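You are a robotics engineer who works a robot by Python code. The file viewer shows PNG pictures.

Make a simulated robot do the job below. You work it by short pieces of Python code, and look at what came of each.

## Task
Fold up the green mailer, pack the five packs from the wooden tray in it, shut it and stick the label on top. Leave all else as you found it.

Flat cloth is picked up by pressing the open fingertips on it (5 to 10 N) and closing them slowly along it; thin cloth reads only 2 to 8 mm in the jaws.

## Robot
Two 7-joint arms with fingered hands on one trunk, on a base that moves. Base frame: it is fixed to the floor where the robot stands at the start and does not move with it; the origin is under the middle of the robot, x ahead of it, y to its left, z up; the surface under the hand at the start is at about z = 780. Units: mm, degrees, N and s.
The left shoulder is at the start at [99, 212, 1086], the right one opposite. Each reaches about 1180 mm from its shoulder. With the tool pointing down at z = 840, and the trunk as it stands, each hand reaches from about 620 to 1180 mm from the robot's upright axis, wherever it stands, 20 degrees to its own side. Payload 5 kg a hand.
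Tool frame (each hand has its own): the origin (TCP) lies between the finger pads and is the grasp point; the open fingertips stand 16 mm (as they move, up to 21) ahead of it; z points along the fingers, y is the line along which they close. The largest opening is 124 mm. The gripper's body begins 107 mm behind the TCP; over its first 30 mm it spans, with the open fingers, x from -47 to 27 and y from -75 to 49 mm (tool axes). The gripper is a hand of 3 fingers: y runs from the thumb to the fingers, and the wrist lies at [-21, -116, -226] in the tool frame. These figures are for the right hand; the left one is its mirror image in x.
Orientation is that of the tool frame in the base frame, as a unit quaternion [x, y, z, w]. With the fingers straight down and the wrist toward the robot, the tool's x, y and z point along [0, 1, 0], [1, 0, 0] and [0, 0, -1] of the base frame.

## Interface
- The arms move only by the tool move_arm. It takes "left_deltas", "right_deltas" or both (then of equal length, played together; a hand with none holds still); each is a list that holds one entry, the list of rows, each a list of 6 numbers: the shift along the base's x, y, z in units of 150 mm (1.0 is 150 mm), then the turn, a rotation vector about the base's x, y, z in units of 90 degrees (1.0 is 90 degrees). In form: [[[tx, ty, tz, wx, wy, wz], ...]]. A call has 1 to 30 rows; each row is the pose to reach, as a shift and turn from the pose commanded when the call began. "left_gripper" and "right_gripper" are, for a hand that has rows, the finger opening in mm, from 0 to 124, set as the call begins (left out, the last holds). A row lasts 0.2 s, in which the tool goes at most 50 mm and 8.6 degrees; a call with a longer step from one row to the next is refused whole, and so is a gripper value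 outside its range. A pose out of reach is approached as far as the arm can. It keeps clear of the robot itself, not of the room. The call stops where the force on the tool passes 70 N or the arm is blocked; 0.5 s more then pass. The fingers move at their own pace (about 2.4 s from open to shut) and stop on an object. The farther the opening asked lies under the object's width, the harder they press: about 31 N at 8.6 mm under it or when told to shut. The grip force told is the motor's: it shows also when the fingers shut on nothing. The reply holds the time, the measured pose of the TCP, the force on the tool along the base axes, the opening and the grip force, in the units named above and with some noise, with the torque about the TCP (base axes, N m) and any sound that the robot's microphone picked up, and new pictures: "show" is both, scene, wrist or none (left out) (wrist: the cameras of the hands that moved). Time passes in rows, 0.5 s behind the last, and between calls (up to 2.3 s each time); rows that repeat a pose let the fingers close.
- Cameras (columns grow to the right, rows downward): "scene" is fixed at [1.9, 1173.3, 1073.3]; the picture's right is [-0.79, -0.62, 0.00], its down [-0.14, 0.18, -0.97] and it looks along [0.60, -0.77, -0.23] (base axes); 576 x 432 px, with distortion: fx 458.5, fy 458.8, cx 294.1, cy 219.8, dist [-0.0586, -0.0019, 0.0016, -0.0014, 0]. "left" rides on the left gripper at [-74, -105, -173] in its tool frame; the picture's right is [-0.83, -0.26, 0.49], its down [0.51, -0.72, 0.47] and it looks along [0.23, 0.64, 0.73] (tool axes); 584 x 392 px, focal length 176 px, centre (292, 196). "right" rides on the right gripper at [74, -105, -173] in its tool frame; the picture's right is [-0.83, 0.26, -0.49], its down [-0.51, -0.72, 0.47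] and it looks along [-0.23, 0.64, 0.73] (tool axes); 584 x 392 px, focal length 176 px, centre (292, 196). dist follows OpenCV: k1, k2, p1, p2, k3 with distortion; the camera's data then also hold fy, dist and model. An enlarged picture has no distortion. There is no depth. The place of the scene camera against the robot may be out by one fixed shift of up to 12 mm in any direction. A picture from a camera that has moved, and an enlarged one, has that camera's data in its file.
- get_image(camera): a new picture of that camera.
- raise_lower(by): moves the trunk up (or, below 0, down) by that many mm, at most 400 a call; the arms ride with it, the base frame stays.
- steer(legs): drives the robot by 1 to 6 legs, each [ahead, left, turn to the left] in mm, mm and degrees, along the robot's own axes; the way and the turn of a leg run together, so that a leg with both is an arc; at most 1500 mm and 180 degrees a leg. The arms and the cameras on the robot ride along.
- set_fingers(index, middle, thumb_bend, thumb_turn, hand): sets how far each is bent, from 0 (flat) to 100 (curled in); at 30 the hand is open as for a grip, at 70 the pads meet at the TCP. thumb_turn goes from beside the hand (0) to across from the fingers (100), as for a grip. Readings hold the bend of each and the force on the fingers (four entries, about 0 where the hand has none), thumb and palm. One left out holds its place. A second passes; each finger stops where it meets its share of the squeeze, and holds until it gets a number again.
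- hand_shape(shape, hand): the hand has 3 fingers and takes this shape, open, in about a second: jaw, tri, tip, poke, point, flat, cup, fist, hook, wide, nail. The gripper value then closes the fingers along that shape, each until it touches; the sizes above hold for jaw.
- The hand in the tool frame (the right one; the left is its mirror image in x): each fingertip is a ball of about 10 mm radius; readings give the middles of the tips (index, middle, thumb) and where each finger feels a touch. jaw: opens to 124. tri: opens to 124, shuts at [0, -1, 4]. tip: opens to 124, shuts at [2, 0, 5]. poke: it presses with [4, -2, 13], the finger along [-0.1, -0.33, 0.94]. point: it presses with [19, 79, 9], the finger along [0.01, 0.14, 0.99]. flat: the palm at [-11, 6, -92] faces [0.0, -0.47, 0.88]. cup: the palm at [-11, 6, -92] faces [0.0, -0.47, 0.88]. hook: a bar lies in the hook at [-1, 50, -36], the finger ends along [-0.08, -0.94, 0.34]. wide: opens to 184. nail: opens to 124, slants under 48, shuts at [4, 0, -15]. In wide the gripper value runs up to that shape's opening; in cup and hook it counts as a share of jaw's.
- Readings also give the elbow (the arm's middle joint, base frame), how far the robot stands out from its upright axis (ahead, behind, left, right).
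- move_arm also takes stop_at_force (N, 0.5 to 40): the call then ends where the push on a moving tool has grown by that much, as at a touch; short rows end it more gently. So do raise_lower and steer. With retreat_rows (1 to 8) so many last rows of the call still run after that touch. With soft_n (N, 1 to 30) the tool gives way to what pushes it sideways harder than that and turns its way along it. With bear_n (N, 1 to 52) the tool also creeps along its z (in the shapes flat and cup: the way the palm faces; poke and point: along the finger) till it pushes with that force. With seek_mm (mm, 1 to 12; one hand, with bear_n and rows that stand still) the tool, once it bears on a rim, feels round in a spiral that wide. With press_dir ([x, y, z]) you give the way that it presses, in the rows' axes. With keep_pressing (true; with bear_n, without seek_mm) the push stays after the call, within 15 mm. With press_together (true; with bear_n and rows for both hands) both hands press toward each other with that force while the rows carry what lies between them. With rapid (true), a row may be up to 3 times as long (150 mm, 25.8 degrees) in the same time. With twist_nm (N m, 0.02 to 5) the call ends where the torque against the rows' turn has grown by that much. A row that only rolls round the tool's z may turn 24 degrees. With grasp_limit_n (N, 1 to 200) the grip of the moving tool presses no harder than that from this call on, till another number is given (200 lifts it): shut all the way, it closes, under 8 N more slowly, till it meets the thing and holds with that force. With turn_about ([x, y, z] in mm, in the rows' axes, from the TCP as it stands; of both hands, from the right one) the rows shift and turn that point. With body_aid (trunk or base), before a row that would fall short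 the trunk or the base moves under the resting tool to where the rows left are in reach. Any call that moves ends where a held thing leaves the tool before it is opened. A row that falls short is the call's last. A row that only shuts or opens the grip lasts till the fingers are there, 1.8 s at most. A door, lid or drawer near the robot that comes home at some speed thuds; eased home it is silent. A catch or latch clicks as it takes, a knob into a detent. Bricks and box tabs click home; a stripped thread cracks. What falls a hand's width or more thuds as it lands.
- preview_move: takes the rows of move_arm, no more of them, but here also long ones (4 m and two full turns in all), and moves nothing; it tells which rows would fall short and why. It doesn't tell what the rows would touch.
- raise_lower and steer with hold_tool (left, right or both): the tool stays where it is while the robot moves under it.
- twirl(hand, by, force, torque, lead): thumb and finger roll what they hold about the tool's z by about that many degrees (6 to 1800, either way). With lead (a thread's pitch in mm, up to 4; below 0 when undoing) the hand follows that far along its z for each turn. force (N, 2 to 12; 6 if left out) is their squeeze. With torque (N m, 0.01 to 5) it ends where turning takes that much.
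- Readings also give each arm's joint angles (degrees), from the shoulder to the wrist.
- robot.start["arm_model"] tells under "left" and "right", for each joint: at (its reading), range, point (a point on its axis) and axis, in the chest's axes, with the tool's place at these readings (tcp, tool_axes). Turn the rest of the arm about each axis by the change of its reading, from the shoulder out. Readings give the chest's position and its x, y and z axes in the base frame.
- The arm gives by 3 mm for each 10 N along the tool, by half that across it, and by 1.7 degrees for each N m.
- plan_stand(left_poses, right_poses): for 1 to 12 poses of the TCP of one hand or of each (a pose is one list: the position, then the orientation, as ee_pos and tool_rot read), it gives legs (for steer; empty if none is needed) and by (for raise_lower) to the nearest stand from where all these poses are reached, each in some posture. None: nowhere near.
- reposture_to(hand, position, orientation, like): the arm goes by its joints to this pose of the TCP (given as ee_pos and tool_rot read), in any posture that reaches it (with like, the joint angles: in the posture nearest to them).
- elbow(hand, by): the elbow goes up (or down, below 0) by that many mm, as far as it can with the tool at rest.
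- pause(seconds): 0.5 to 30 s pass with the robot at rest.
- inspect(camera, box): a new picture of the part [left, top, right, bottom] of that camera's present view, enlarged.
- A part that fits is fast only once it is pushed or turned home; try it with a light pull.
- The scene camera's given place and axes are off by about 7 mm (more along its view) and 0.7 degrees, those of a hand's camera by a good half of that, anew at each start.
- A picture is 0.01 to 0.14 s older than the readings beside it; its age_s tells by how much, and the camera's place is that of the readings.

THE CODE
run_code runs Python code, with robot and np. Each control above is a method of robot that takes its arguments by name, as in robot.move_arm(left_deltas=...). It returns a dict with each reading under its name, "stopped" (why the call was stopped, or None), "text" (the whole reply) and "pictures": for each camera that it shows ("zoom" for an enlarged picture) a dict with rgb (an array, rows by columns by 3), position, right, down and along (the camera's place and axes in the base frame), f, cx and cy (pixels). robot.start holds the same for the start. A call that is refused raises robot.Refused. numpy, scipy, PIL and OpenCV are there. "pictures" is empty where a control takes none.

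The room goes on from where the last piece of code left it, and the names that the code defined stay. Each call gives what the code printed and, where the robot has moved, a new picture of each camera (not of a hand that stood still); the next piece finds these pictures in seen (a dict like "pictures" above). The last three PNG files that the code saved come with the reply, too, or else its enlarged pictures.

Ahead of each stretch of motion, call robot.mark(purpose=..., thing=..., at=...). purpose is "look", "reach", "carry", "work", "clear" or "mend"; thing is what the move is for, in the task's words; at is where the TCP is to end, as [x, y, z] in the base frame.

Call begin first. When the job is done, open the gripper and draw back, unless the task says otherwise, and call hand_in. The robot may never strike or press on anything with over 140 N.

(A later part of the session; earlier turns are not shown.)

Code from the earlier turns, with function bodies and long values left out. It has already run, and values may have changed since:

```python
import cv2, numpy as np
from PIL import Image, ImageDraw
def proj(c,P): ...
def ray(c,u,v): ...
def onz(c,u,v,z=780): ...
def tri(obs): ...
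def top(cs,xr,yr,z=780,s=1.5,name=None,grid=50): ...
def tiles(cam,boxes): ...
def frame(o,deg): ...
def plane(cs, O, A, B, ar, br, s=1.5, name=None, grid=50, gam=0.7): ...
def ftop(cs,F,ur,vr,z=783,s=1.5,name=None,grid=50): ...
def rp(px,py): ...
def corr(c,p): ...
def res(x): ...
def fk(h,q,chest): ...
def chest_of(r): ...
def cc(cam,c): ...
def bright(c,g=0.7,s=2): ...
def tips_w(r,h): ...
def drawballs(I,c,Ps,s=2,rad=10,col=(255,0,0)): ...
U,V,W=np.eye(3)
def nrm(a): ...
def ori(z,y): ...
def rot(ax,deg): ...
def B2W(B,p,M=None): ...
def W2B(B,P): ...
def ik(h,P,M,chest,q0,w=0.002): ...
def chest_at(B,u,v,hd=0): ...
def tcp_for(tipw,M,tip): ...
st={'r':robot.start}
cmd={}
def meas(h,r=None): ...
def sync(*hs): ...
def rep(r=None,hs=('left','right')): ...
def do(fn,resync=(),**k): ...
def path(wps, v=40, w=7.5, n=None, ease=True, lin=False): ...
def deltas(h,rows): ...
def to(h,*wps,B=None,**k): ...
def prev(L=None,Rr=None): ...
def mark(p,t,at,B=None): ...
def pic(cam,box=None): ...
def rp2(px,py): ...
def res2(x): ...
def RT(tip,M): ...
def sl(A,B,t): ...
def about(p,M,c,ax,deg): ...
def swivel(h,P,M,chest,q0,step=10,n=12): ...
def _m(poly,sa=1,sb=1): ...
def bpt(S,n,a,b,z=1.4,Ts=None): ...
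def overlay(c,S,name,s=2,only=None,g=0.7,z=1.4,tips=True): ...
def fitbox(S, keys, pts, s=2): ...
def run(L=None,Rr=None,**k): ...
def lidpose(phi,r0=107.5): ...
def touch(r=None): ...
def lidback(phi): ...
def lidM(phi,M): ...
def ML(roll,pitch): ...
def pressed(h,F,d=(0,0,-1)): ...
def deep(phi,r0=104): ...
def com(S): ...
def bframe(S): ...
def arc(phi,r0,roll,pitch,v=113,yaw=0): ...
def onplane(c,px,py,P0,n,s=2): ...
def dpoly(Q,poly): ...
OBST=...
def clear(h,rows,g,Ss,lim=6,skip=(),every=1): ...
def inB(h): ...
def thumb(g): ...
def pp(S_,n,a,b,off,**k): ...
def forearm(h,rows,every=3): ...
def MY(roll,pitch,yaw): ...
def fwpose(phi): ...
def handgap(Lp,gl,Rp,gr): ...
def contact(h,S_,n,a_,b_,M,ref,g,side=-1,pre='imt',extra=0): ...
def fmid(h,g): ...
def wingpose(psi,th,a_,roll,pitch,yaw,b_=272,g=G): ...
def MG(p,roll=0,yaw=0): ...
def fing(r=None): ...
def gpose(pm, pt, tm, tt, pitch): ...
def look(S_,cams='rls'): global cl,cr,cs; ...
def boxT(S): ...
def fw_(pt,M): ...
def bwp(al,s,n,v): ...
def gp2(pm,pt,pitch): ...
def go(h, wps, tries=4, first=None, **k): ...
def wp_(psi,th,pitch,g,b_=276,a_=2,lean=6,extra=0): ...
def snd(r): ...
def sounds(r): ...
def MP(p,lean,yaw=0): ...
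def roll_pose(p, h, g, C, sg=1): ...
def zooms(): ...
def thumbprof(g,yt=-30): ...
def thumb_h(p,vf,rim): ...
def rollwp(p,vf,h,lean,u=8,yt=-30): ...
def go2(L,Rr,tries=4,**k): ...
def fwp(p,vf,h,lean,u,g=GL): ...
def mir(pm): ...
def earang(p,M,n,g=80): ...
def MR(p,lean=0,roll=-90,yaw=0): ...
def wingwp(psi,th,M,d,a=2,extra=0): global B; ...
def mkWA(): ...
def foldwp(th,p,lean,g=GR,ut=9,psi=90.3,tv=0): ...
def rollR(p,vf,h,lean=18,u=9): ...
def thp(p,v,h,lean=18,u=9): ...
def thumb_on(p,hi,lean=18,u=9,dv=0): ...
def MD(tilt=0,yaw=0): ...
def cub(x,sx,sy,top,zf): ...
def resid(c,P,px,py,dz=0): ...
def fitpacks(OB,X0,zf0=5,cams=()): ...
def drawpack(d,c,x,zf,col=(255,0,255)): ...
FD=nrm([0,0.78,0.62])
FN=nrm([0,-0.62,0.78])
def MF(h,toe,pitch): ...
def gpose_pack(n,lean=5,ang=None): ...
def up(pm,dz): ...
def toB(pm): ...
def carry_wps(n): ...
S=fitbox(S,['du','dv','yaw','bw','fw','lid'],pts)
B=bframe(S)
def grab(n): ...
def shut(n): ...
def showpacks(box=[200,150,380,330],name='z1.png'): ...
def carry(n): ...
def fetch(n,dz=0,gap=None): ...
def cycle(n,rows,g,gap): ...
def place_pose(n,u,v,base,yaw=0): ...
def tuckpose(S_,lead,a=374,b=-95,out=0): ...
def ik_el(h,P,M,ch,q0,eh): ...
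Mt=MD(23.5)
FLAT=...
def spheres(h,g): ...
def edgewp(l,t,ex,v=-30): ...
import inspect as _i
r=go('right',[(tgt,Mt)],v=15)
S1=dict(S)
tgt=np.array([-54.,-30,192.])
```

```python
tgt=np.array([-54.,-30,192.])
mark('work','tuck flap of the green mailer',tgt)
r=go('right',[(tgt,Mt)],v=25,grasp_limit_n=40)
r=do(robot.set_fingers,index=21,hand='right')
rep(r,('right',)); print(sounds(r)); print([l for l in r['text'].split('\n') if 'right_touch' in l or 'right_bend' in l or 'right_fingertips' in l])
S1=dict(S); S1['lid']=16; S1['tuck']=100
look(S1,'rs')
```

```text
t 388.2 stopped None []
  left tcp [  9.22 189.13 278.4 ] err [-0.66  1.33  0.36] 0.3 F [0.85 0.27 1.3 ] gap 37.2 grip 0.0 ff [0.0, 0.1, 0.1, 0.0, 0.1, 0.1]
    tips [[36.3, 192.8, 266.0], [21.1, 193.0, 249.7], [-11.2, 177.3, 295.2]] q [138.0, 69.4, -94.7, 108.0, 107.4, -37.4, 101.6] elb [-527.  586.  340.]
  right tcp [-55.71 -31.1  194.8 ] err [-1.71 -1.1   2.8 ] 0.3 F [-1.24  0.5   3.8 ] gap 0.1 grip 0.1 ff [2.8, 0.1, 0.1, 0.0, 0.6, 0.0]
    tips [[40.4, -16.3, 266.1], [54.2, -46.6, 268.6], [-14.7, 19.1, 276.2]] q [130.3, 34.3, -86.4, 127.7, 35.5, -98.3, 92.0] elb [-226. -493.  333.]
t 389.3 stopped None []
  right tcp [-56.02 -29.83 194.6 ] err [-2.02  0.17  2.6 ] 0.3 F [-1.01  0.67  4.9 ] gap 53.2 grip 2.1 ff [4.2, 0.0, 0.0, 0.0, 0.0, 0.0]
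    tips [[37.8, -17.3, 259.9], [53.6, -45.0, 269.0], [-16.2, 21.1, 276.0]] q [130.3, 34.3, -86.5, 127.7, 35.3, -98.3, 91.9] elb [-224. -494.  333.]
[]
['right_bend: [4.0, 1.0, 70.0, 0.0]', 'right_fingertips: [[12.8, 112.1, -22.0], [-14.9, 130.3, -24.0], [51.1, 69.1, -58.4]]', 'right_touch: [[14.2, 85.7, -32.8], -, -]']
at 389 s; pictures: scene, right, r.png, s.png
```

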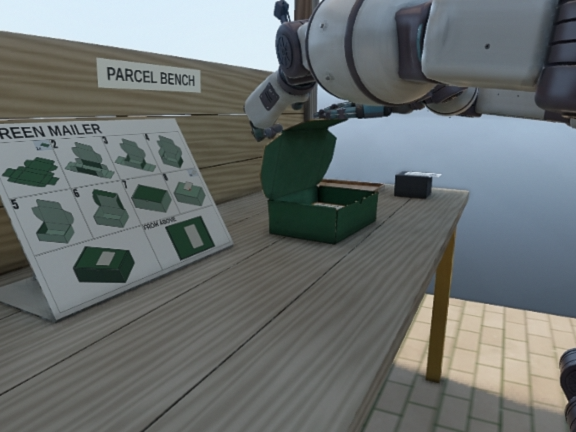

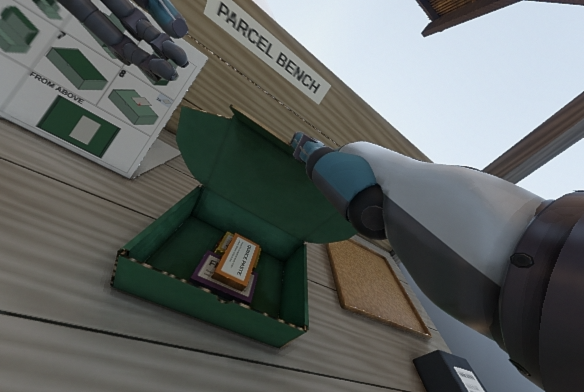

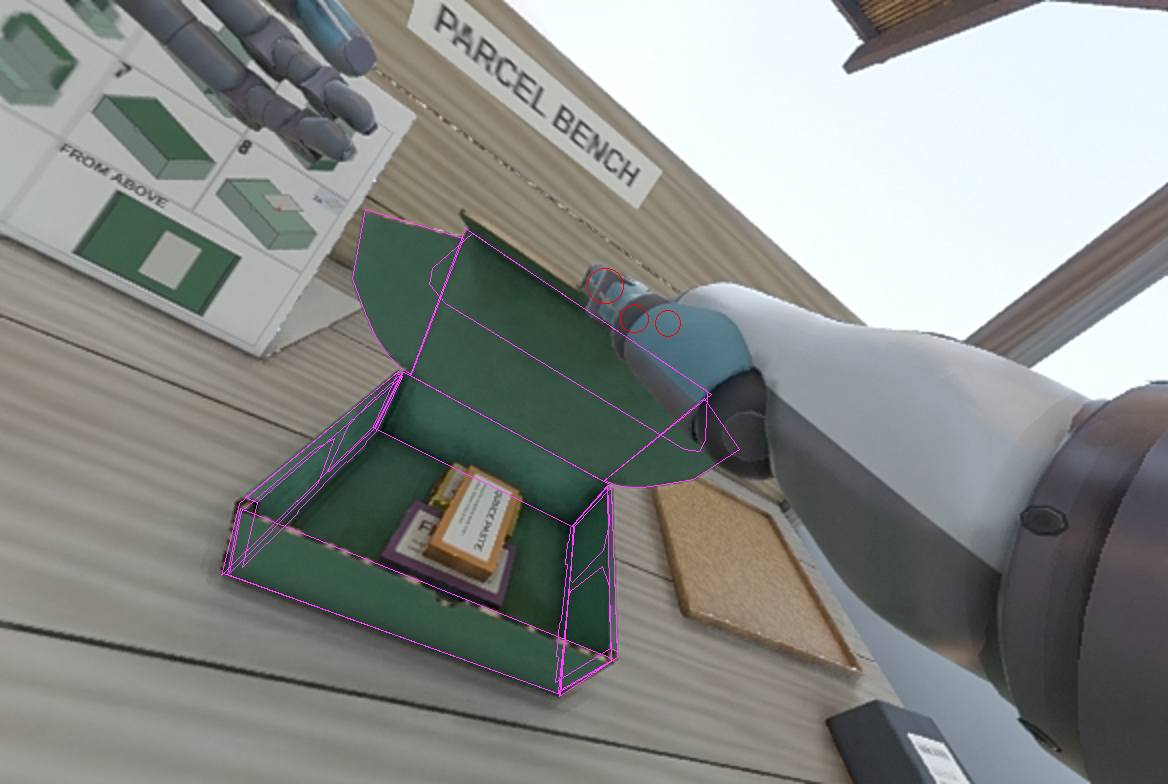

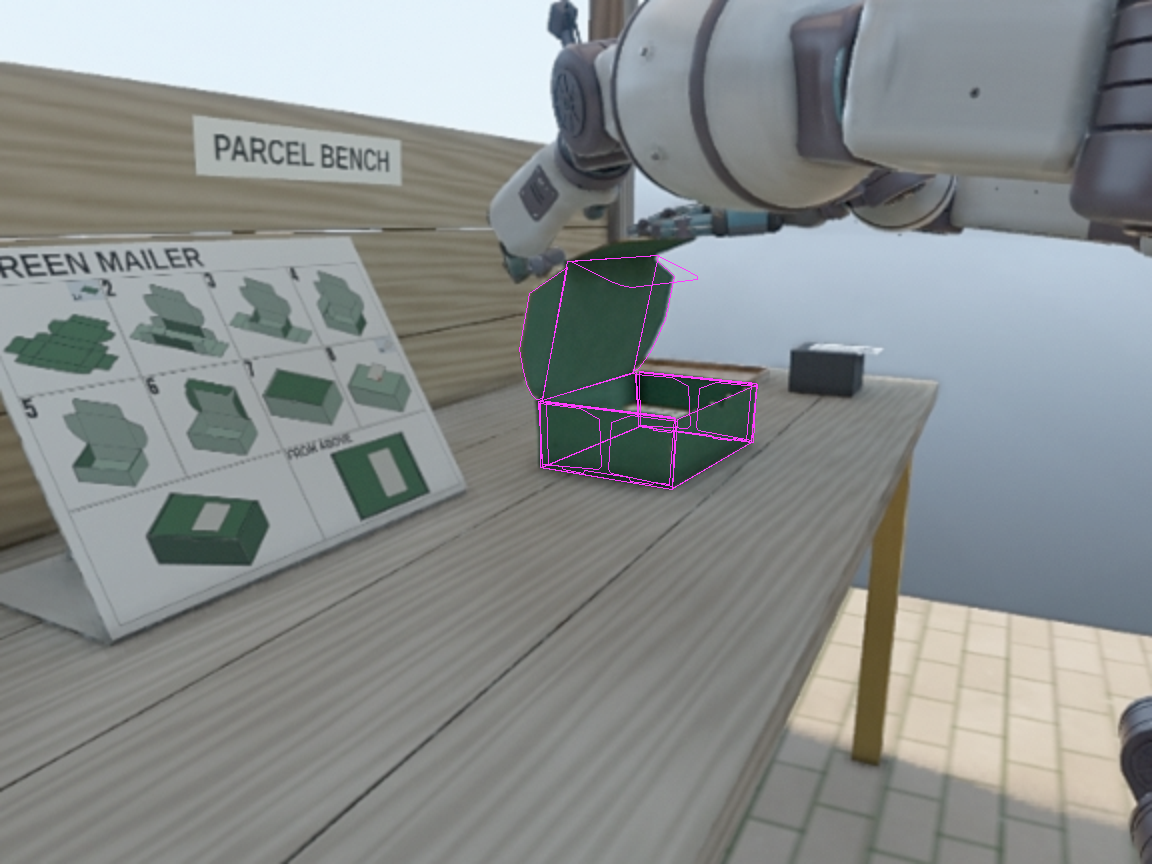

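```python
r=do(robot.pause,seconds=1.0)
rep(r,('right',)); print([l for l in r['text'].split('\n') if 'right_touch' in l or 'right_bend' in l or 'right_fingertips' in l])
S1=dict(S); S1['lid']=15; S1['tuck']=63
look(S1,'rs')
```

```text
t 390.3 stopped None []
  right tcp [-56.04 -29.93 194.5 ] err [-2.04  0.07  2.5 ] 0.1 F [-0.77  1.54  5.  ] gap 53.5 grip 2.1 ff [4.2, 0.1, 0.0, 0.0, 0.1, 0.0]
    tips [[37.9, -15.8, 259.9], [53.8, -44.8, 268.6], [-16.1, 21.1, 275.7]] q [130.3, 34.3, -86.5, 127.7, 35.3, -98.3, 91.9] elb [-224. -494.  333.]
['right_bend: [4.0, 1.0, 70.0, 0.0]', 'right_fingertips: [[14.1, 112.3, -22.3], [-14.9, 130.3, -24.0], [51.1, 69.1, -58.4]]', 'right_touch: [[13.8, 86.2, -34.2], -, -]']
at 390 s; pictures: scene, r.png, s.png
```

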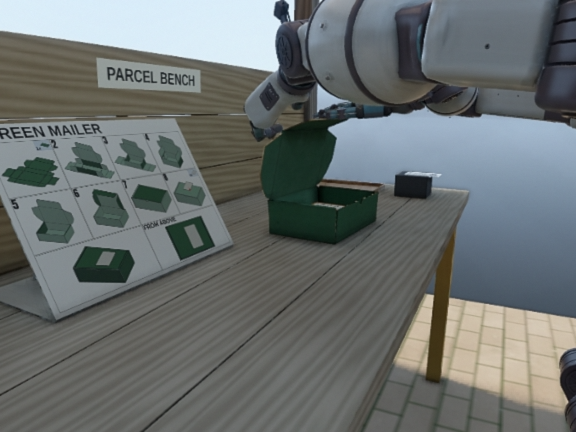

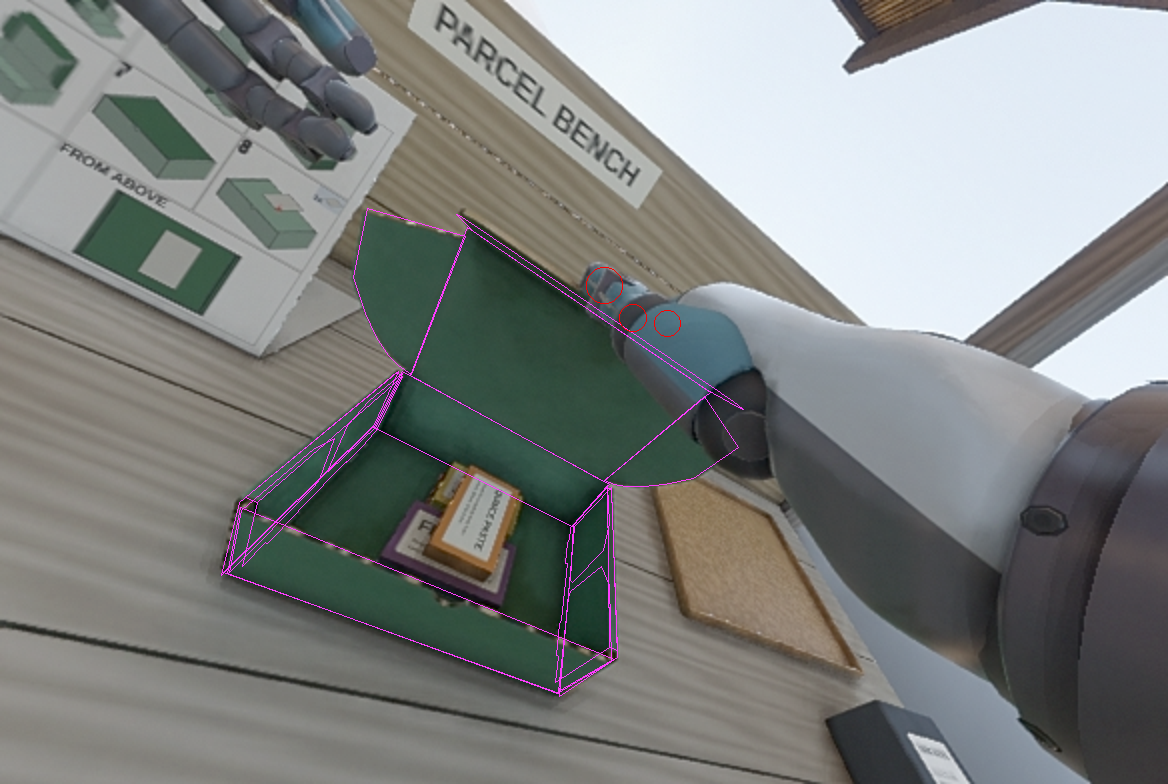

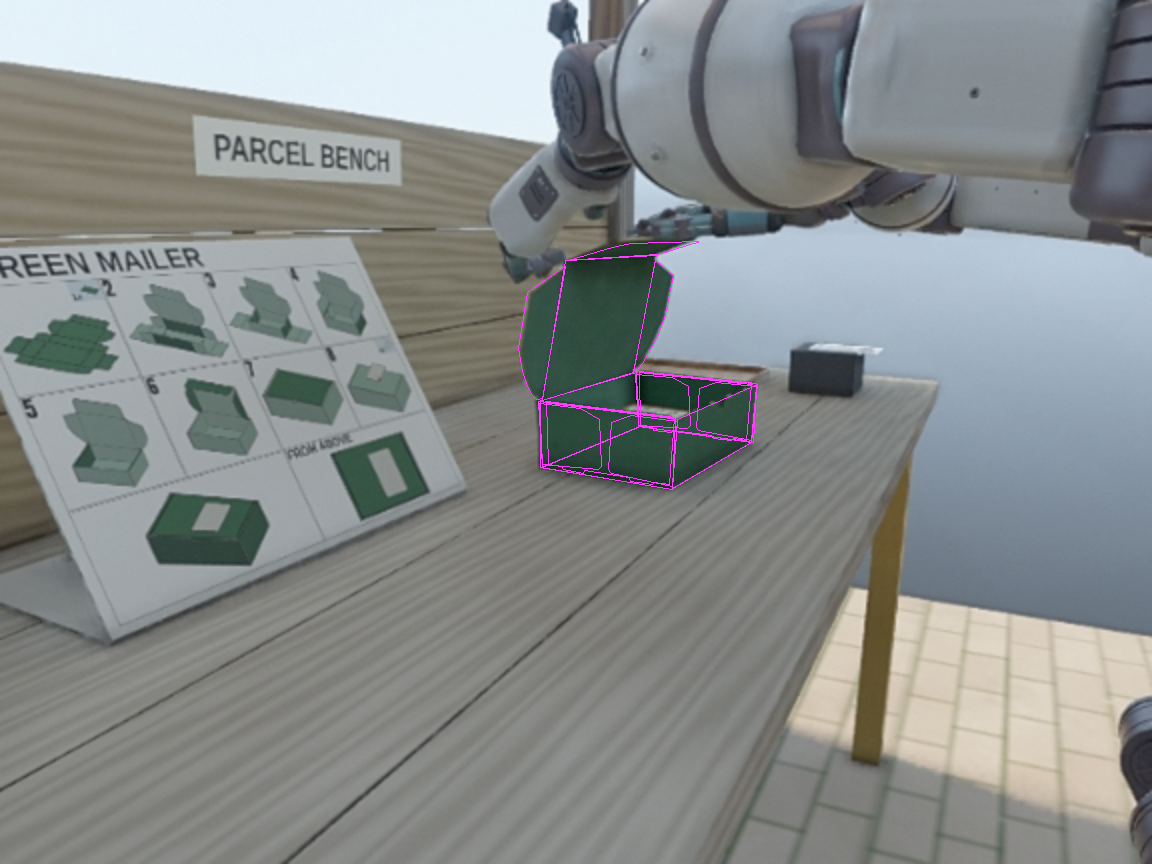

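```python
S1=dict(S,lid=15,tuck=63)
hg=W2B(B,bpt(S1,'tuck',327,-30)); print(hg)
p0=np.array([-54.,-30,192.])
def turn(a,pitch=None):
    # tuck turned by a; the hand pitches by 'pitch' about the index tip
    Rm=rot(V,-a); pitch=a if pitch is None else pitch
    tip=p0+Mt@np.array([14,112,-22.]); tip2=hg+Rm@(tip-hg); M=rot(V,-pitch)@Mt
    return tip2-M@np.array([14,112,-22.]),M
print((rot(V,-30)@Mt).round(2),MD(53.5).round(2))
wps=[turn(a) for a in (12,24,36,48,54)]
for w_ in wps: print(w_[0].round(1))
rows=to('right',*wps,v=60,w=25)
prev(None,rows)
clear('right',wps,-1,[dict(S1,tuck=63+a) for a in (12,24,36,48,54)],lim=30)
```

```text
[ 58.24 -30.   241.54]
[[-0.    0.59  0.8 ]
 [ 1.    0.    0.  ]
 [-0.    0.8  -0.59]] [[-0.    0.59  0.8 ]
 [ 1.    0.    0.  ]
 [ 0.    0.8  -0.59]]
[-41.2 -30.  169.7]
[-24.1 -30.  150.6]
[ -3.4 -30.  135.5]
[ 20. -30. 125.]
[ 32.3 -30.  121.6]
every row is in reach
right fingertips at the last pose, as now bent (base frame): [[671.0, 251.0, 1016.0], [677.0, 222.0, 1034.0], [621.0, 281.0, 982.0]]
0 [-549. -103. -611.] 
1 [-532. -107. -630.] 
2 [-512. -112. -645.] 
3 [-489. -117. -656.] 
4 [-477. -120. -659.]
at 390 s; pictures: scene
```

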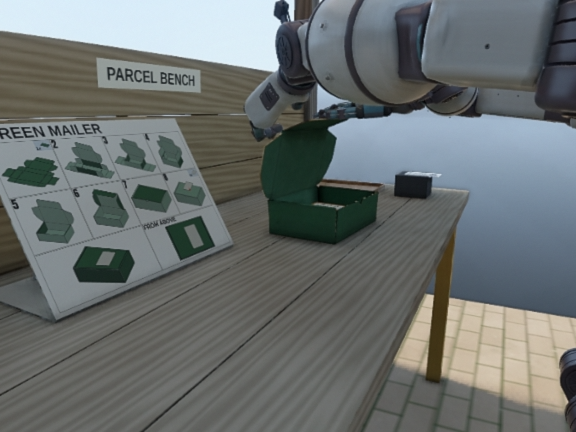

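```python
As=(10,20,30,40,50)
wps=[turn(a,0.72*a) for a in As]
ww=[B2W(B,*w_) for w_ in wps]
clear('right',ww,-1,[dict(S1,tuck=63+a) for a in As],lim=35)
forearm('right',ww,every=1)
print(robot.start['arm_model']['right'] if False else [ (j['range']) for j in robot.start['arm_model']['right']['joints']] if 'joints' in robot.start['arm_model']['right'] else robot.start['arm_model']['right'])
```

```text
0 [125.  -4. 177.] lid:mT+12i tuck:tT+2o
1 [133.  -4. 163.] lid:mT+11i tuck:tT+5o
2 [144.  -5. 151.] lid:mT+11i tuck:tT+7o
3 [156.  -6. 139.] lid:mT+10i tuck:mT+9o
4 [169.  -7. 130.] lid:mT+9i tuck:mT+8o
  forearm 0 190 0.0 [129, 34, -91, 129, 25, -98, 94] [-87, -451, 317]
  forearm 1 171 0.0 [127, 34, -95, 130, 14, -99, 97] [-86, -449, 304]
  forearm 2 154 0.0 [126, 33, -100, 130, 3, -100, 99] [-84, -446, 291]
  forearm 3 134 0.0 [125, 33, -105, 128, -8, -100, 102] [-82, -441, 278]
  forearm 4 92 0.0 [123, 32, -109, 125, -18, -101, 104] [-79, -435, 266]
{'at': [111.96, 22.15, -57.52, 118.77, 49.32, -115.16, 73.17], 'range': [[-66.0, 170.0], [-23.0, 147.0], [-147.0, 147.0], [2.0, 144.0], [-164.0, 164.0], [-115.0, 115.0], [-172.0, 172.0]], 'point': [[20.0, -128.0, 0.0], [20.0, -211.7, 0.0], [143.3, -265.8, 49.7], [434.4, -364.0, 187.8], [416.2, -240.0, 262.3], [316.8, 20.2, 374.6], [369.5, 20.2, 358.7]], 'axis': [[0.0, -1.0, 0.0], [0.3739, 0.0, -0.9275], [0.8591, -0.377, 0.3463], [-0.5032, -0.4974, 0.7067], [-0.331, 0.8663, 0.3741], [0.2775, -0.2896, 0.9161], [0.9571, 0.0, -0.2899]], 'slides': [False, False, False, False, False, False, False], 'tcp': [543.4, 41.5, 260.8], 'tool_axes': [[0.0, 1.0, 0.0], [0.8075, 0.0, 0.5899], [0.5899, 0.0, -0.8075]]}
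at 390 s; pictures: none, as the robot has not moved
```

```python
wps=[turn(a,0.72*a) for a in (10,20,30,40,50)]
wps=[(p+np.array([1,0,-1.])*0.5*(i+1),M) for i,(p,M) in enumerate(wps)]
mark('work','tuck flap of the green mailer',wps[-1][0])
r=go('right',wps,v=55,w=22)
print(sounds(r)); print([l for l in r['text'].split('\n') if 'right_touch' in l or 'right_bend' in l or 'right_fingertips' in l])
S1=dict(S); S1['lid']=15; S1['tuck']=110
look(S1,'rs')
```

```text
Traceback (most recent call last):
  File "code228", line 4, in <module>
    r=go('right',wps,v=55,w=22)
  File "code109", line 8, in go
    r=run(*((rows,None) if h=='left' else (None,rows)),quiet=True,**k)
  File "code33", line 5, in run
    r=_run(L,Rr,**k)
  File "code12", line 50, in run
    r=robot.move_arm(**a);st['r']=r
Refused: row 1 steps farther than a row can; nothing moved
at 390 s; pictures: scene
```

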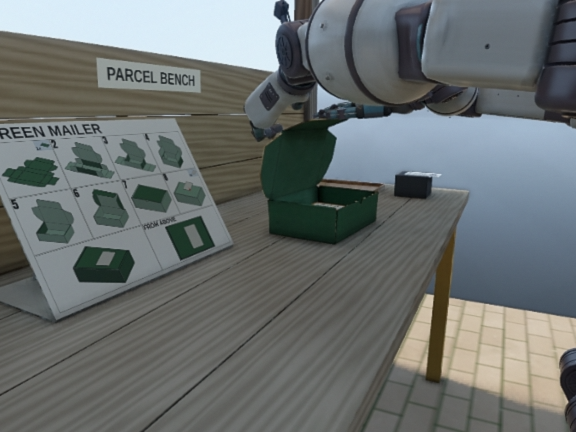

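```python
wps=[turn(a,0.72*a) for a in (10,20,30,40,50)]
wps=[(p+np.array([1,0,-1.])*0.5*(i+1),M) for i,(p,M) in enumerate(wps)]
mark('work','tuck flap of the green mailer',wps[-1][0])
r=go('right',wps,v=12,w=4.5)
print(sounds(r)); print([l for l in r['text'].split('\n') if 'right_touch' in l or 'right_bend' in l or 'right_fingertips' in l])
S1=dict(S); S1['lid']=15; S1['tuck']=110
look(S1,'rs')
```

```text
t 392.8 stopped None []
  left tcp [  9.32 189.12 278.1 ] err [-0.56  1.31  0.06] 0.3 F [ 0.13 -0.43  0.3 ] gap 37.2 grip 0.0 ff [0.0, 0.0, 0.1, 0.1, 0.0, 0.0]
    tips [[36.4, 192.8, 265.7], [21.2, 193.0, 249.4], [-11.1, 177.2, 294.9]] q [137.7, 69.4, -94.8, 108.0, 107.4, -37.1, 101.5] elb [-522.  584.  340.]
  right tcp [ -0.12 -29.82 130.9 ] err [0.51 0.18 3.72] 0.4 F [-0.96 -0.96  4.7 ] gap 54.0 grip 3.3 ff [5.3, 0.0, 0.0, 0.0, 0.0, 0.1]
    tips [[36.9, -16.7, 242.0], [44.6, -45.2, 255.6], [-15.6, 21.2, 220.1]] q [122.6, 31.8, -108.3, 124.4, -18.5, -100.9, 103.9] elb [-218. -475.  265.]
["right joints allow a turn about the tool's z of: [120.0, -100.0]"]
['right_bend: [3.0, 0.0, 70.0, 0.0]', 'right_fingertips: [[13.5, 114.6, -24.0], [-14.9, 130.3, -24.0], [51.1, 69.1, -58.4]]', 'right_touch: [[12.6, 92.9, -31.7], -, -]']
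at 393 s; pictures: scene, right, r.png, s.png
```

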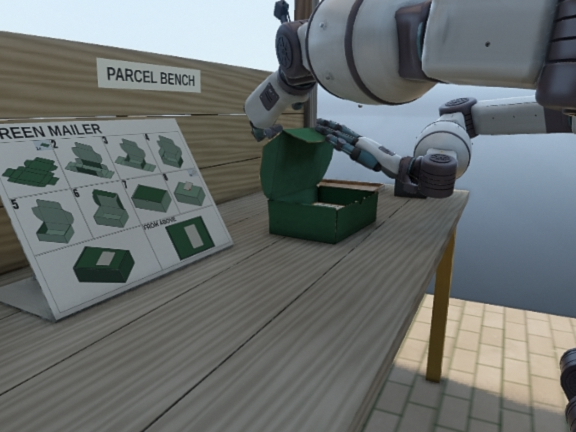

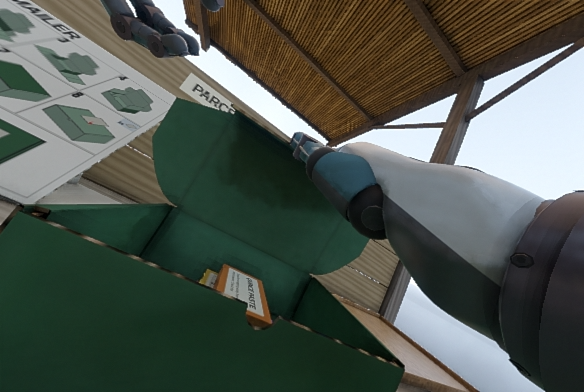

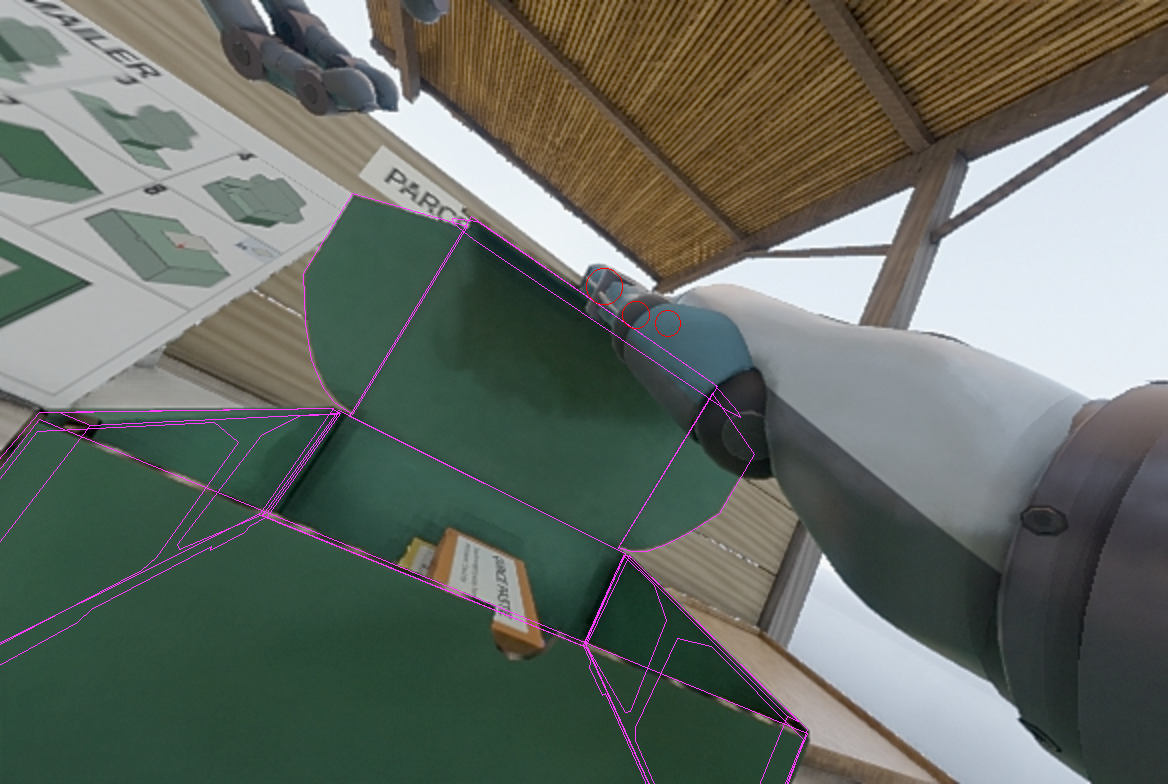

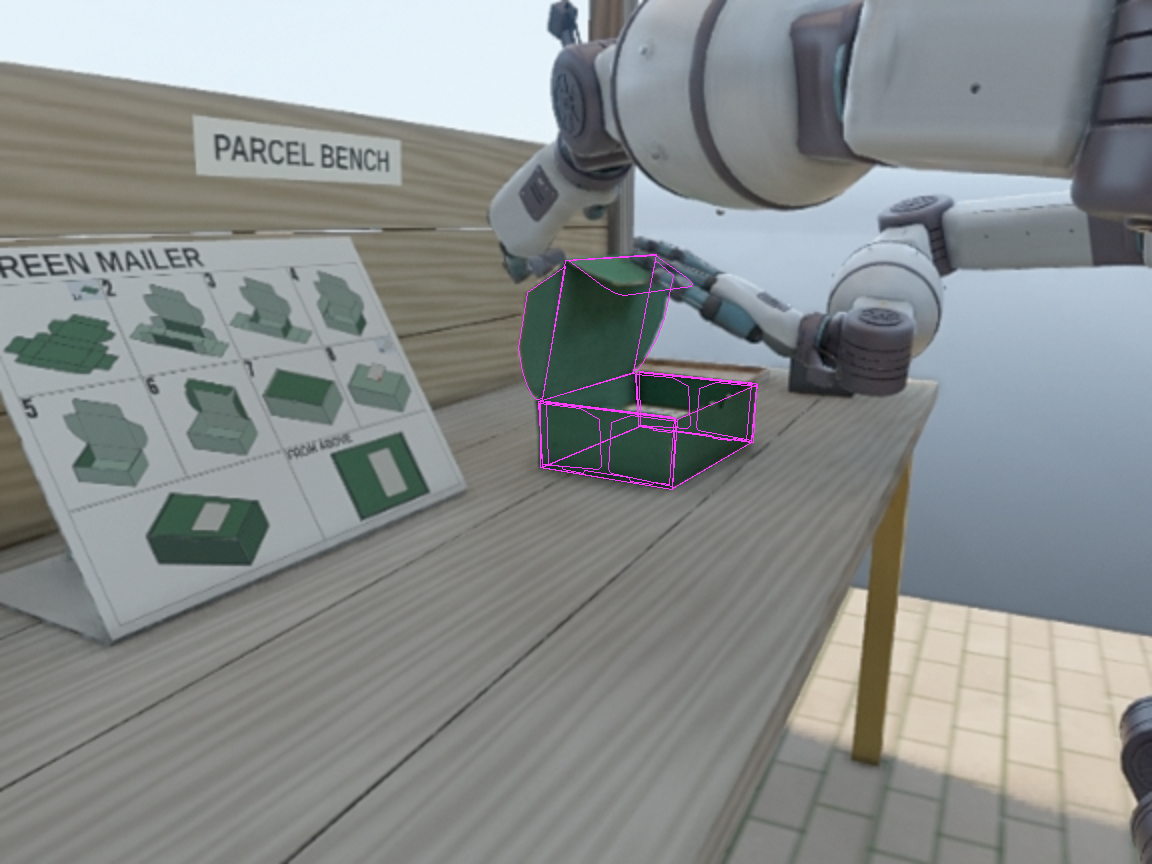

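```python
cs=pic('scene'); cl=pic('left')
print(proj(cs,np.array(cl['position'])))
z=pic('scene',[260,90,380,180])
S1=dict(S,lid=15,tuck=104)
```

```text
[281.85  19.07]
at 393 s; pictures: 696_zoom.png
```

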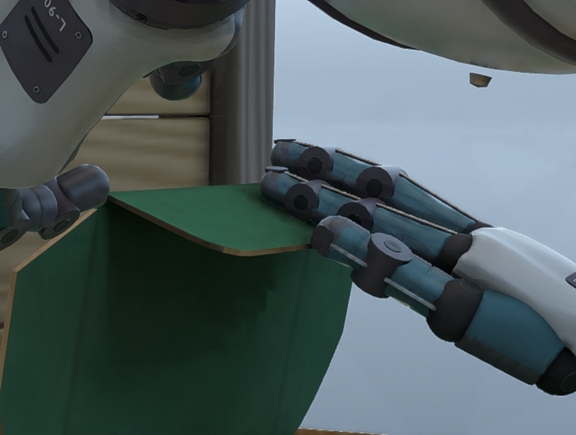

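```python
print(OBST)
def MH(h,toe,pitch):
    y=np.array([0.78,-0.62,0]);z=np.array([0.62,0.78,0]);M=rot(W,toe+1e-9)@rot(V,pitch+1e-9)@ori(z,y)
    return M if h=='right' else mir((np.zeros(3),M))[1]
MR_=MH('right',20,8); print(MR_.round(2), (MR_@FD).round(2),(MR_@FN).round(2))
```

```text
{'bench': ([-114.5, -900, -35], [520, 1500, 0]), 'disp': ([-45, -560, 0], [120, -425, 90]), 'tray': ([185, -625, 0], [482, -265, 17]), 'card': ([290, 255, 0], [480, 700, 320])}
[[ 0.13  0.94  0.31]
 [ 0.05 -0.32  0.95]
 [ 0.99 -0.11 -0.09]] [ 0.93  0.34 -0.14] [-0.34  0.94 -0.  ]
at 393 s; pictures: none, as the robot has not moved
```

```python
mT=np.array(FLAT['mT'][0],float);mD=np.array(FLAT['mD'][0],float);fa=nrm(mT-mD)
PF=mT-23*fa+10.5*FN
BW=S['bw']
def SB(beta,phi,tuck=48): return dict(S,lid=beta+90-BW,dL=phi,dR=phi,tuck=tuck)
def edgeR(beta,phi,ex,s=103,M=None):
    M=MR_ if M is None else M
    c=W2B(B,bpt(SB(beta,phi),'dR',162+s,-185.6,0.));return (c-M@PF+[0,ex,0],M)
def faceR(beta,phi,ex,d=44,s=103,M=None):
    M=MR_ if M is None else M
    S_=SB(beta,phi);c=W2B(B,bpt(S_,'dR',162+s,-116.5-d,0.));n=c-W2B(B,bpt(S_,'dR',162+s,-116.5-d,1.))
    return (c+(10-ex)*n-M@mT,M)
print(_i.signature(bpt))
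sched=[(-5,0,-22),(-5,0,3),(12,0,4),(25,1,6),(20,10,12),(11,22,10.5),(3,35,6),(-2,50,4),(-3,68,3)]
P1=[edgeR(*x) for x in sched]
s2=[(-3,70,3.5,46),(-3,82,4,44),(0,93,4,42),(15,94,4,42),(30,94,4,42),(45,93,4,42),(57,92,3,42)]
P2=[faceR(*x) for x in s2]
Ss=[SB(x[0],x[1]) for x in sched+s2]
for x,(p,M) in zip(sched+s2,P1+P2): print(x,p.round(1),(p+M@mT).round(1))
wr=[B2W(B,*x) for x in P1+P2]; wl=[B2W(B,*mir(x)) for x in P1+P2]
clear('right',wr,-1,Ss,lim=14); clear('left',wl,-1,Ss,lim=14)
forearm('right',wr,every=3); forearm('left',wl,every=3)
```

```text
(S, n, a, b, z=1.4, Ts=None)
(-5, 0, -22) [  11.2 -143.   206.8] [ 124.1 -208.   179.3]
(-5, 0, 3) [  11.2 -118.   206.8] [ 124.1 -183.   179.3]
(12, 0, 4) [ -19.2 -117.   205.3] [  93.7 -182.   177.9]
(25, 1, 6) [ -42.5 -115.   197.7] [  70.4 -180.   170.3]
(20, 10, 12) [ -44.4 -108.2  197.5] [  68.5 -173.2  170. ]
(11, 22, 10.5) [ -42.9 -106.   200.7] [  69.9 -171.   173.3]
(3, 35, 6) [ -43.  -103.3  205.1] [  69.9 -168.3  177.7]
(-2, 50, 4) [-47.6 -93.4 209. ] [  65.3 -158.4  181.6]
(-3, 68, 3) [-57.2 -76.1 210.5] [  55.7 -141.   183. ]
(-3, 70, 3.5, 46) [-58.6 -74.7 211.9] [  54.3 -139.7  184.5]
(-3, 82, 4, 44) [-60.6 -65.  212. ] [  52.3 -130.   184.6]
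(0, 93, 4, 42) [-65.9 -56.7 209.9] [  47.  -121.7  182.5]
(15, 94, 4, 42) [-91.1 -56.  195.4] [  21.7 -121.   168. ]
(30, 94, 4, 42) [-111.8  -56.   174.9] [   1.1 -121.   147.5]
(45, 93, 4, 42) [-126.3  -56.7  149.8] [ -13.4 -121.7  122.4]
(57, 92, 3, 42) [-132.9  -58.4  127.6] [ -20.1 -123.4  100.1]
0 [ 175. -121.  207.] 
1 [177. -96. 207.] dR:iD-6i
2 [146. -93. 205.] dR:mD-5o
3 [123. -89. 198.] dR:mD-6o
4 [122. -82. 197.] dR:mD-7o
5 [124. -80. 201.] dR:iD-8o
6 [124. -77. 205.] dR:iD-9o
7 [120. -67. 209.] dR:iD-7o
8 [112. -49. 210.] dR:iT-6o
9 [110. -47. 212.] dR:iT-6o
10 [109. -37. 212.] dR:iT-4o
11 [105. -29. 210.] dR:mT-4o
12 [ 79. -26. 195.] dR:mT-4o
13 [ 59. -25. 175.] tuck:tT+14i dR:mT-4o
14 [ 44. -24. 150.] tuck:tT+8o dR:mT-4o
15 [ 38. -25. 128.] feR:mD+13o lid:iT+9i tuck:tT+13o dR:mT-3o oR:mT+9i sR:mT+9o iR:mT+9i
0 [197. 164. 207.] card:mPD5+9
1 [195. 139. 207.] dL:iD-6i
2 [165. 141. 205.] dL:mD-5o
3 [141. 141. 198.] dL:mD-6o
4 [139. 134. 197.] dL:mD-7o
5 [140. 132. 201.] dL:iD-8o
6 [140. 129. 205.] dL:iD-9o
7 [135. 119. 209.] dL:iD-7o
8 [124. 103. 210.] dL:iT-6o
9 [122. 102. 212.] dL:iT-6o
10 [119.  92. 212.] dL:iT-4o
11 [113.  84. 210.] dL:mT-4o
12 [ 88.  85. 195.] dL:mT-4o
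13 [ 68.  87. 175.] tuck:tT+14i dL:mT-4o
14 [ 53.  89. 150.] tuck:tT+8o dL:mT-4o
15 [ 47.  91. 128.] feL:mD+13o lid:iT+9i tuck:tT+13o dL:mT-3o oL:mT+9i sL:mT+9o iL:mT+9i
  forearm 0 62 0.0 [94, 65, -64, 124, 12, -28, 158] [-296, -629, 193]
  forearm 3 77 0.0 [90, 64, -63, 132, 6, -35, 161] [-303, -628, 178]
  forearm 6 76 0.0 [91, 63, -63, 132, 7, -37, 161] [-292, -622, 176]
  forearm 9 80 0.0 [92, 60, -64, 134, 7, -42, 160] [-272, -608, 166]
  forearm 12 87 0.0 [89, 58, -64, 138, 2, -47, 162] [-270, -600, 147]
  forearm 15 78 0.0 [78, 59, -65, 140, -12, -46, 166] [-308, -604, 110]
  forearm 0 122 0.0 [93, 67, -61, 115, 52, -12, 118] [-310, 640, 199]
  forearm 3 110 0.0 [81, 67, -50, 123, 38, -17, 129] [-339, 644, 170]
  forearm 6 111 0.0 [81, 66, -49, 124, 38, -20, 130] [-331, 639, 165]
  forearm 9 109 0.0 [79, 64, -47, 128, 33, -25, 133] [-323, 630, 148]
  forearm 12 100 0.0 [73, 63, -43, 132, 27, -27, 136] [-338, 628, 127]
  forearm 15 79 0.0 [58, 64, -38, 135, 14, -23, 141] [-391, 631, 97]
at 393 s; pictures: none, as the robot has not moved
```

```python
def MH(h,toe,pitch,roll=0):
    y=np.array([0.78,-0.62,0]);z=np.array([0.62,0.78,0]);M=rot(W,toe+1e-9)@rot(V,pitch+1e-9)@rot(U,roll+1e-9)@ori(z,y)
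    return M if h=='right' else mir((np.zeros(3),M))[1]
MR_=MH('right',20,12,12); print((MR_@[1,0,0]).round(2),(MR_@FD).round(2),(MR_@FN).round(2))
PF=mT-23*fa+MR_.T@(10.5*np.array([-0.34,0.94,0]))
P1=[edgeR(*x) for x in sched]; P2=[faceR(*x) for x in s2]
wr=[B2W(B,*x) for x in P1+P2]; wl=[B2W(B,*mir(x)) for x in P1+P2]
clear('right',wr,-1,Ss,lim=14)
def tipat(c,M,ref=mT): return (np.asarray(c,float)-M@ref,M)
fin=turn(62,0.72*62); fin=(fin[0]+np.array([3,0,-3.]),fin[1]); print(fin[0],fin[0]+fin[1]@mT)
lift=[tipat((30,-48,282),rot(V,-30)@Mt),tipat((35,-85,315),rot(U,25)@rot(V,-10)@Mt),tipat((70,-185,285),MH('right',15,15,40)),tipat((112,-215,205),MH('right',20,12,15)),P1[0]]
for p,M in lift: print(p.round(),(M@FD).round(2),(M@FN).round(2))
```

```text
[ 0.26 -0.13  0.96] [ 0.92  0.33 -0.21] [-0.29  0.93  0.2 ]
0 [ 182. -125.  231.] 
1 [ 184. -100.  231.] dR:mD-4o
2 [154. -96. 230.] dR:mD-5o
3 [131. -92. 222.] dR:mD-6o
4 [130. -85. 222.] dR:mD-7o
5 [131. -83. 225.] dR:mD-7o
6 [131. -81. 230.] dR:mD-6o
7 [127. -70. 234.] dR:mD-5o
8 [119. -52. 235.] dR:mD-4o
9 [118. -51. 238.] dR:mD-4o
10 [117. -41. 238.] dR:mT-4o
11 [112. -32. 236.] dR:mT-4o
12 [ 87. -30. 221.] dR:mT-4o
13 [ 67. -28. 201.] dR:mT-4o
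14 [ 52. -28. 176.] lid:iT+13i dR:mT-4o
15 [ 45. -29. 153.] lid:iT+9i dR:mT-3o oR:mT+9i sR:mT+9o iR:mT+9i
[ 17.86 -30.   117.42] [ 43.99 -45.5  247.01]
[-28. -33. 163.] [0.97 0.   0.26] [ 0.26 -0.   -0.97]
[-60. -32. 238.] [ 1.    0.04 -0.08] [-0.09  0.42 -0.9 ]
[  -9. -137.  381.] [ 0.93  0.25 -0.26] [-0.04  0.78  0.62]
[   9. -154.  263.] [ 0.92  0.33 -0.21] [-0.28  0.93  0.25]
[  19. -146.  231.] [ 0.92  0.33 -0.21] [-0.29  0.93  0.2 ]
at 393 s; pictures: none, as the robot has not moved
```

```python
lift=[tipat((44,-50,285),rot(V,-28)@Mt),tipat((42,-85,315),rot(U,22)@rot(V,-12)@Mt),tipat((62,-170,275),MH('right',12,10,-30)),tipat((105,-212,205),MH('right',20,12,5)),P1[0]]
for p,M in lift: print(p.round(),(M@FD).round(2),(M@FN).round(2))
rowsA=path([B2W(B,*fin)]+[B2W(B,*x) for x in lift],v=35,w=8)
print(len(rowsA))
clear('right',rowsA,-1,SB(-4,0,48),lim=14,every=2)
forearm('right',rowsA,every=4)
prev(None,[B2W(B,*fin)]+rowsA+wr)
prev(wl,None)
```

```text
[-18. -35. 168.] [0.97 0.   0.23] [ 0.23 -0.   -0.97]
[-50. -35. 233.] [ 1.    0.02 -0.05] [-0.05  0.37 -0.93]
[-47. -97. 254.] [ 0.96  0.2  -0.17] [-0.26  0.83 -0.49]
[  -4. -147.  247.] [ 0.92  0.33 -0.21] [-0.32  0.94  0.09]
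[  19. -146.  231.] [ 0.92  0.33 -0.21] [-0.29  0.93  0.2 ]
17
0 [180.  -9. 130.] 
2 [150. -10. 176.] tuck:mT-2i
4 [127.  -8. 218.] tuck:mT+10o
6 [122. -13. 239.] tuck:mT+6o
8 [119. -39. 250.] 
10 [120. -69. 254.] 
12 [128. -96. 253.] 
14 [ 151. -120.  249.] 
16 [ 182. -125.  231.] 
  forearm 0 72 0.0 [122, 31, -110, 123, -24, -101, 105] [-79, -432, 262]
  forearm 4 176 0.0 [127, 38, -91, 134, 12, -96, 107] [-106, -480, 309]
  forearm 8 170 0.0 [122, 52, -79, 136, 24, -74, 123] [-182, -567, 286]
  forearm 12 126 0.0 [102, 64, -62, 133, 28, -49, 137] [-278, -626, 221]
  forearm 16 56 0.0 [85, 61, -50, 124, 25, -32, 155] [-296, -616, 152]
every row is in reach
right fingertips at the last pose, as now bent (base frame): [[626.0, 137.0, 912.0], [633.0, 137.0, 881.0], [588.0, 108.0, 962.0]]
every row is in reach
left fingertips at the last pose, as now bent (base frame): [[528.0, 313.0, 933.0], [522.0, 309.0, 911.0], [477.0, 287.0, 942.0]]
at 393 s; pictures: scene
```

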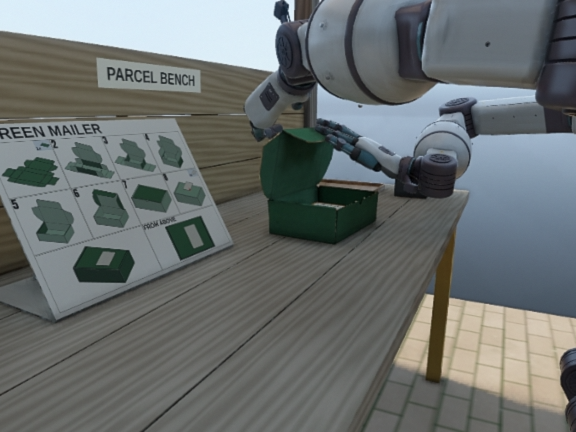

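```python
mark('work','tuck flap of the green mailer',fin[0])
r=go('right',[fin],v=12,w=4.5)
z=pic('scene',[260,90,380,180]); Image.fromarray(z['rgb']).save('zz.png')
mark('reach','dust flaps of the green mailer',P1[0][0])
r=do(robot.hand_shape,shape='flat',hand='right')
r=go('right',lift[:3],v=30,w=8)
r=do(robot.hand_shape,shape='flat',hand='left')
rep(r); print(sounds(r))
look(SB(-4,0,48),'rs')
```

```text
t 393.7 stopped None []
  left tcp [  9.11 189.05 278.4 ] err [-0.78  1.24  0.36] 0.3 F [ 0.38 -0.77  0.1 ] gap 37.2 grip 0.1 ff [0.0, 0.0, 0.0, 0.0, 0.0, 0.0]
    tips [[36.2, 192.7, 266.0], [21.0, 192.9, 249.7], [-11.3, 177.2, 295.2]] q [138.0, 69.4, -94.7, 108.0, 107.4, -37.3, 101.6] elb [-523.  590.  339.]
  right tcp [ 17.54 -30.81 118.4 ] err [-0.32 -0.81  0.98] 0.1 F [-0.96  0.35  5.2 ] gap 54.0 grip 2.7 ff [5.5, 0.1, 0.1, 0.0, 0.1, 0.0]
    tips [[37.9, -17.7, 234.7], [43.8, -45.7, 248.3], [-10.9, 20.3, 204.3]] q [121.5, 30.4, -112.5, 119.9, -28.8, -101.9, 106.9] elb [-213. -464.  249.]
t 397.5 stopped None []
  left tcp [ 10.7  188.89 277.9 ] err [ 0.82  1.09 -0.14] 0.3 F [ 0.15 -0.33 -0.6 ] gap 37.2 grip 0.0 ff [0.0, 0.0, 0.0, 0.0, 0.0, 0.0]
    tips [[37.8, 192.6, 265.5], [22.6, 192.8, 249.2], [-9.7, 177.0, 294.7]] q [138.1, 69.4, -94.6, 108.0, 107.4, -37.4, 101.7] elb [-525.  586.  338.]
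  right tcp [-47.35 -98.76 255.4 ] err [ 0.04 -1.68  1.18] 0.6 F [ 0.35 -0.97  0.8 ] gap 118.8 grip 0.1 ff [0.1, 0.0, 0.1, 0.0, 0.1, 0.1]
    tips [[50.5, -154.8, 303.2], [64.2, -171.6, 276.2], [-3.6, -141.8, 338.7]] q [113.5, 60.2, -70.9, 135.4, 28.5, -59.5, 129.8] elb [-361. -662.  249.]
t 398.4 stopped None []
  left tcp [ 10.82 188.98 277.9 ] err [ 0.93  1.17 -0.14] 0.2 F [0.9  0.57 0.2 ] gap 118.9 grip 0.1 ff [0.0, 0.1, 0.0, 0.1, 0.1, 0.0]
    tips [[98.1, 247.8, 226.0], [87.0, 240.7, 195.0], [81.9, 261.9, 292.3]] q [138.1, 69.4, -94.6, 108.0, 107.4, -37.4, 101.7] elb [-525.  586.  338.]
  right tcp [-47.51 -98.53 255.3 ] err [-0.12 -1.45  1.08] 0.7 F [ 0.53 -0.49  0.5 ] gap 118.8 grip 0.1 ff [0.0, 0.0, 0.0, 0.0, 0.0, 0.0]
    tips [[50.5, -154.4, 303.1], [64.2, -171.1, 276.1], [-3.6, -141.4, 338.7]] q [113.5, 60.1, -70.9, 135.4, 28.4, -59.6, 129.8] elb [-361. -662.  249.]
[]
at 398 s; pictures: scene, right, left, zz.png, r.png, s.png
```

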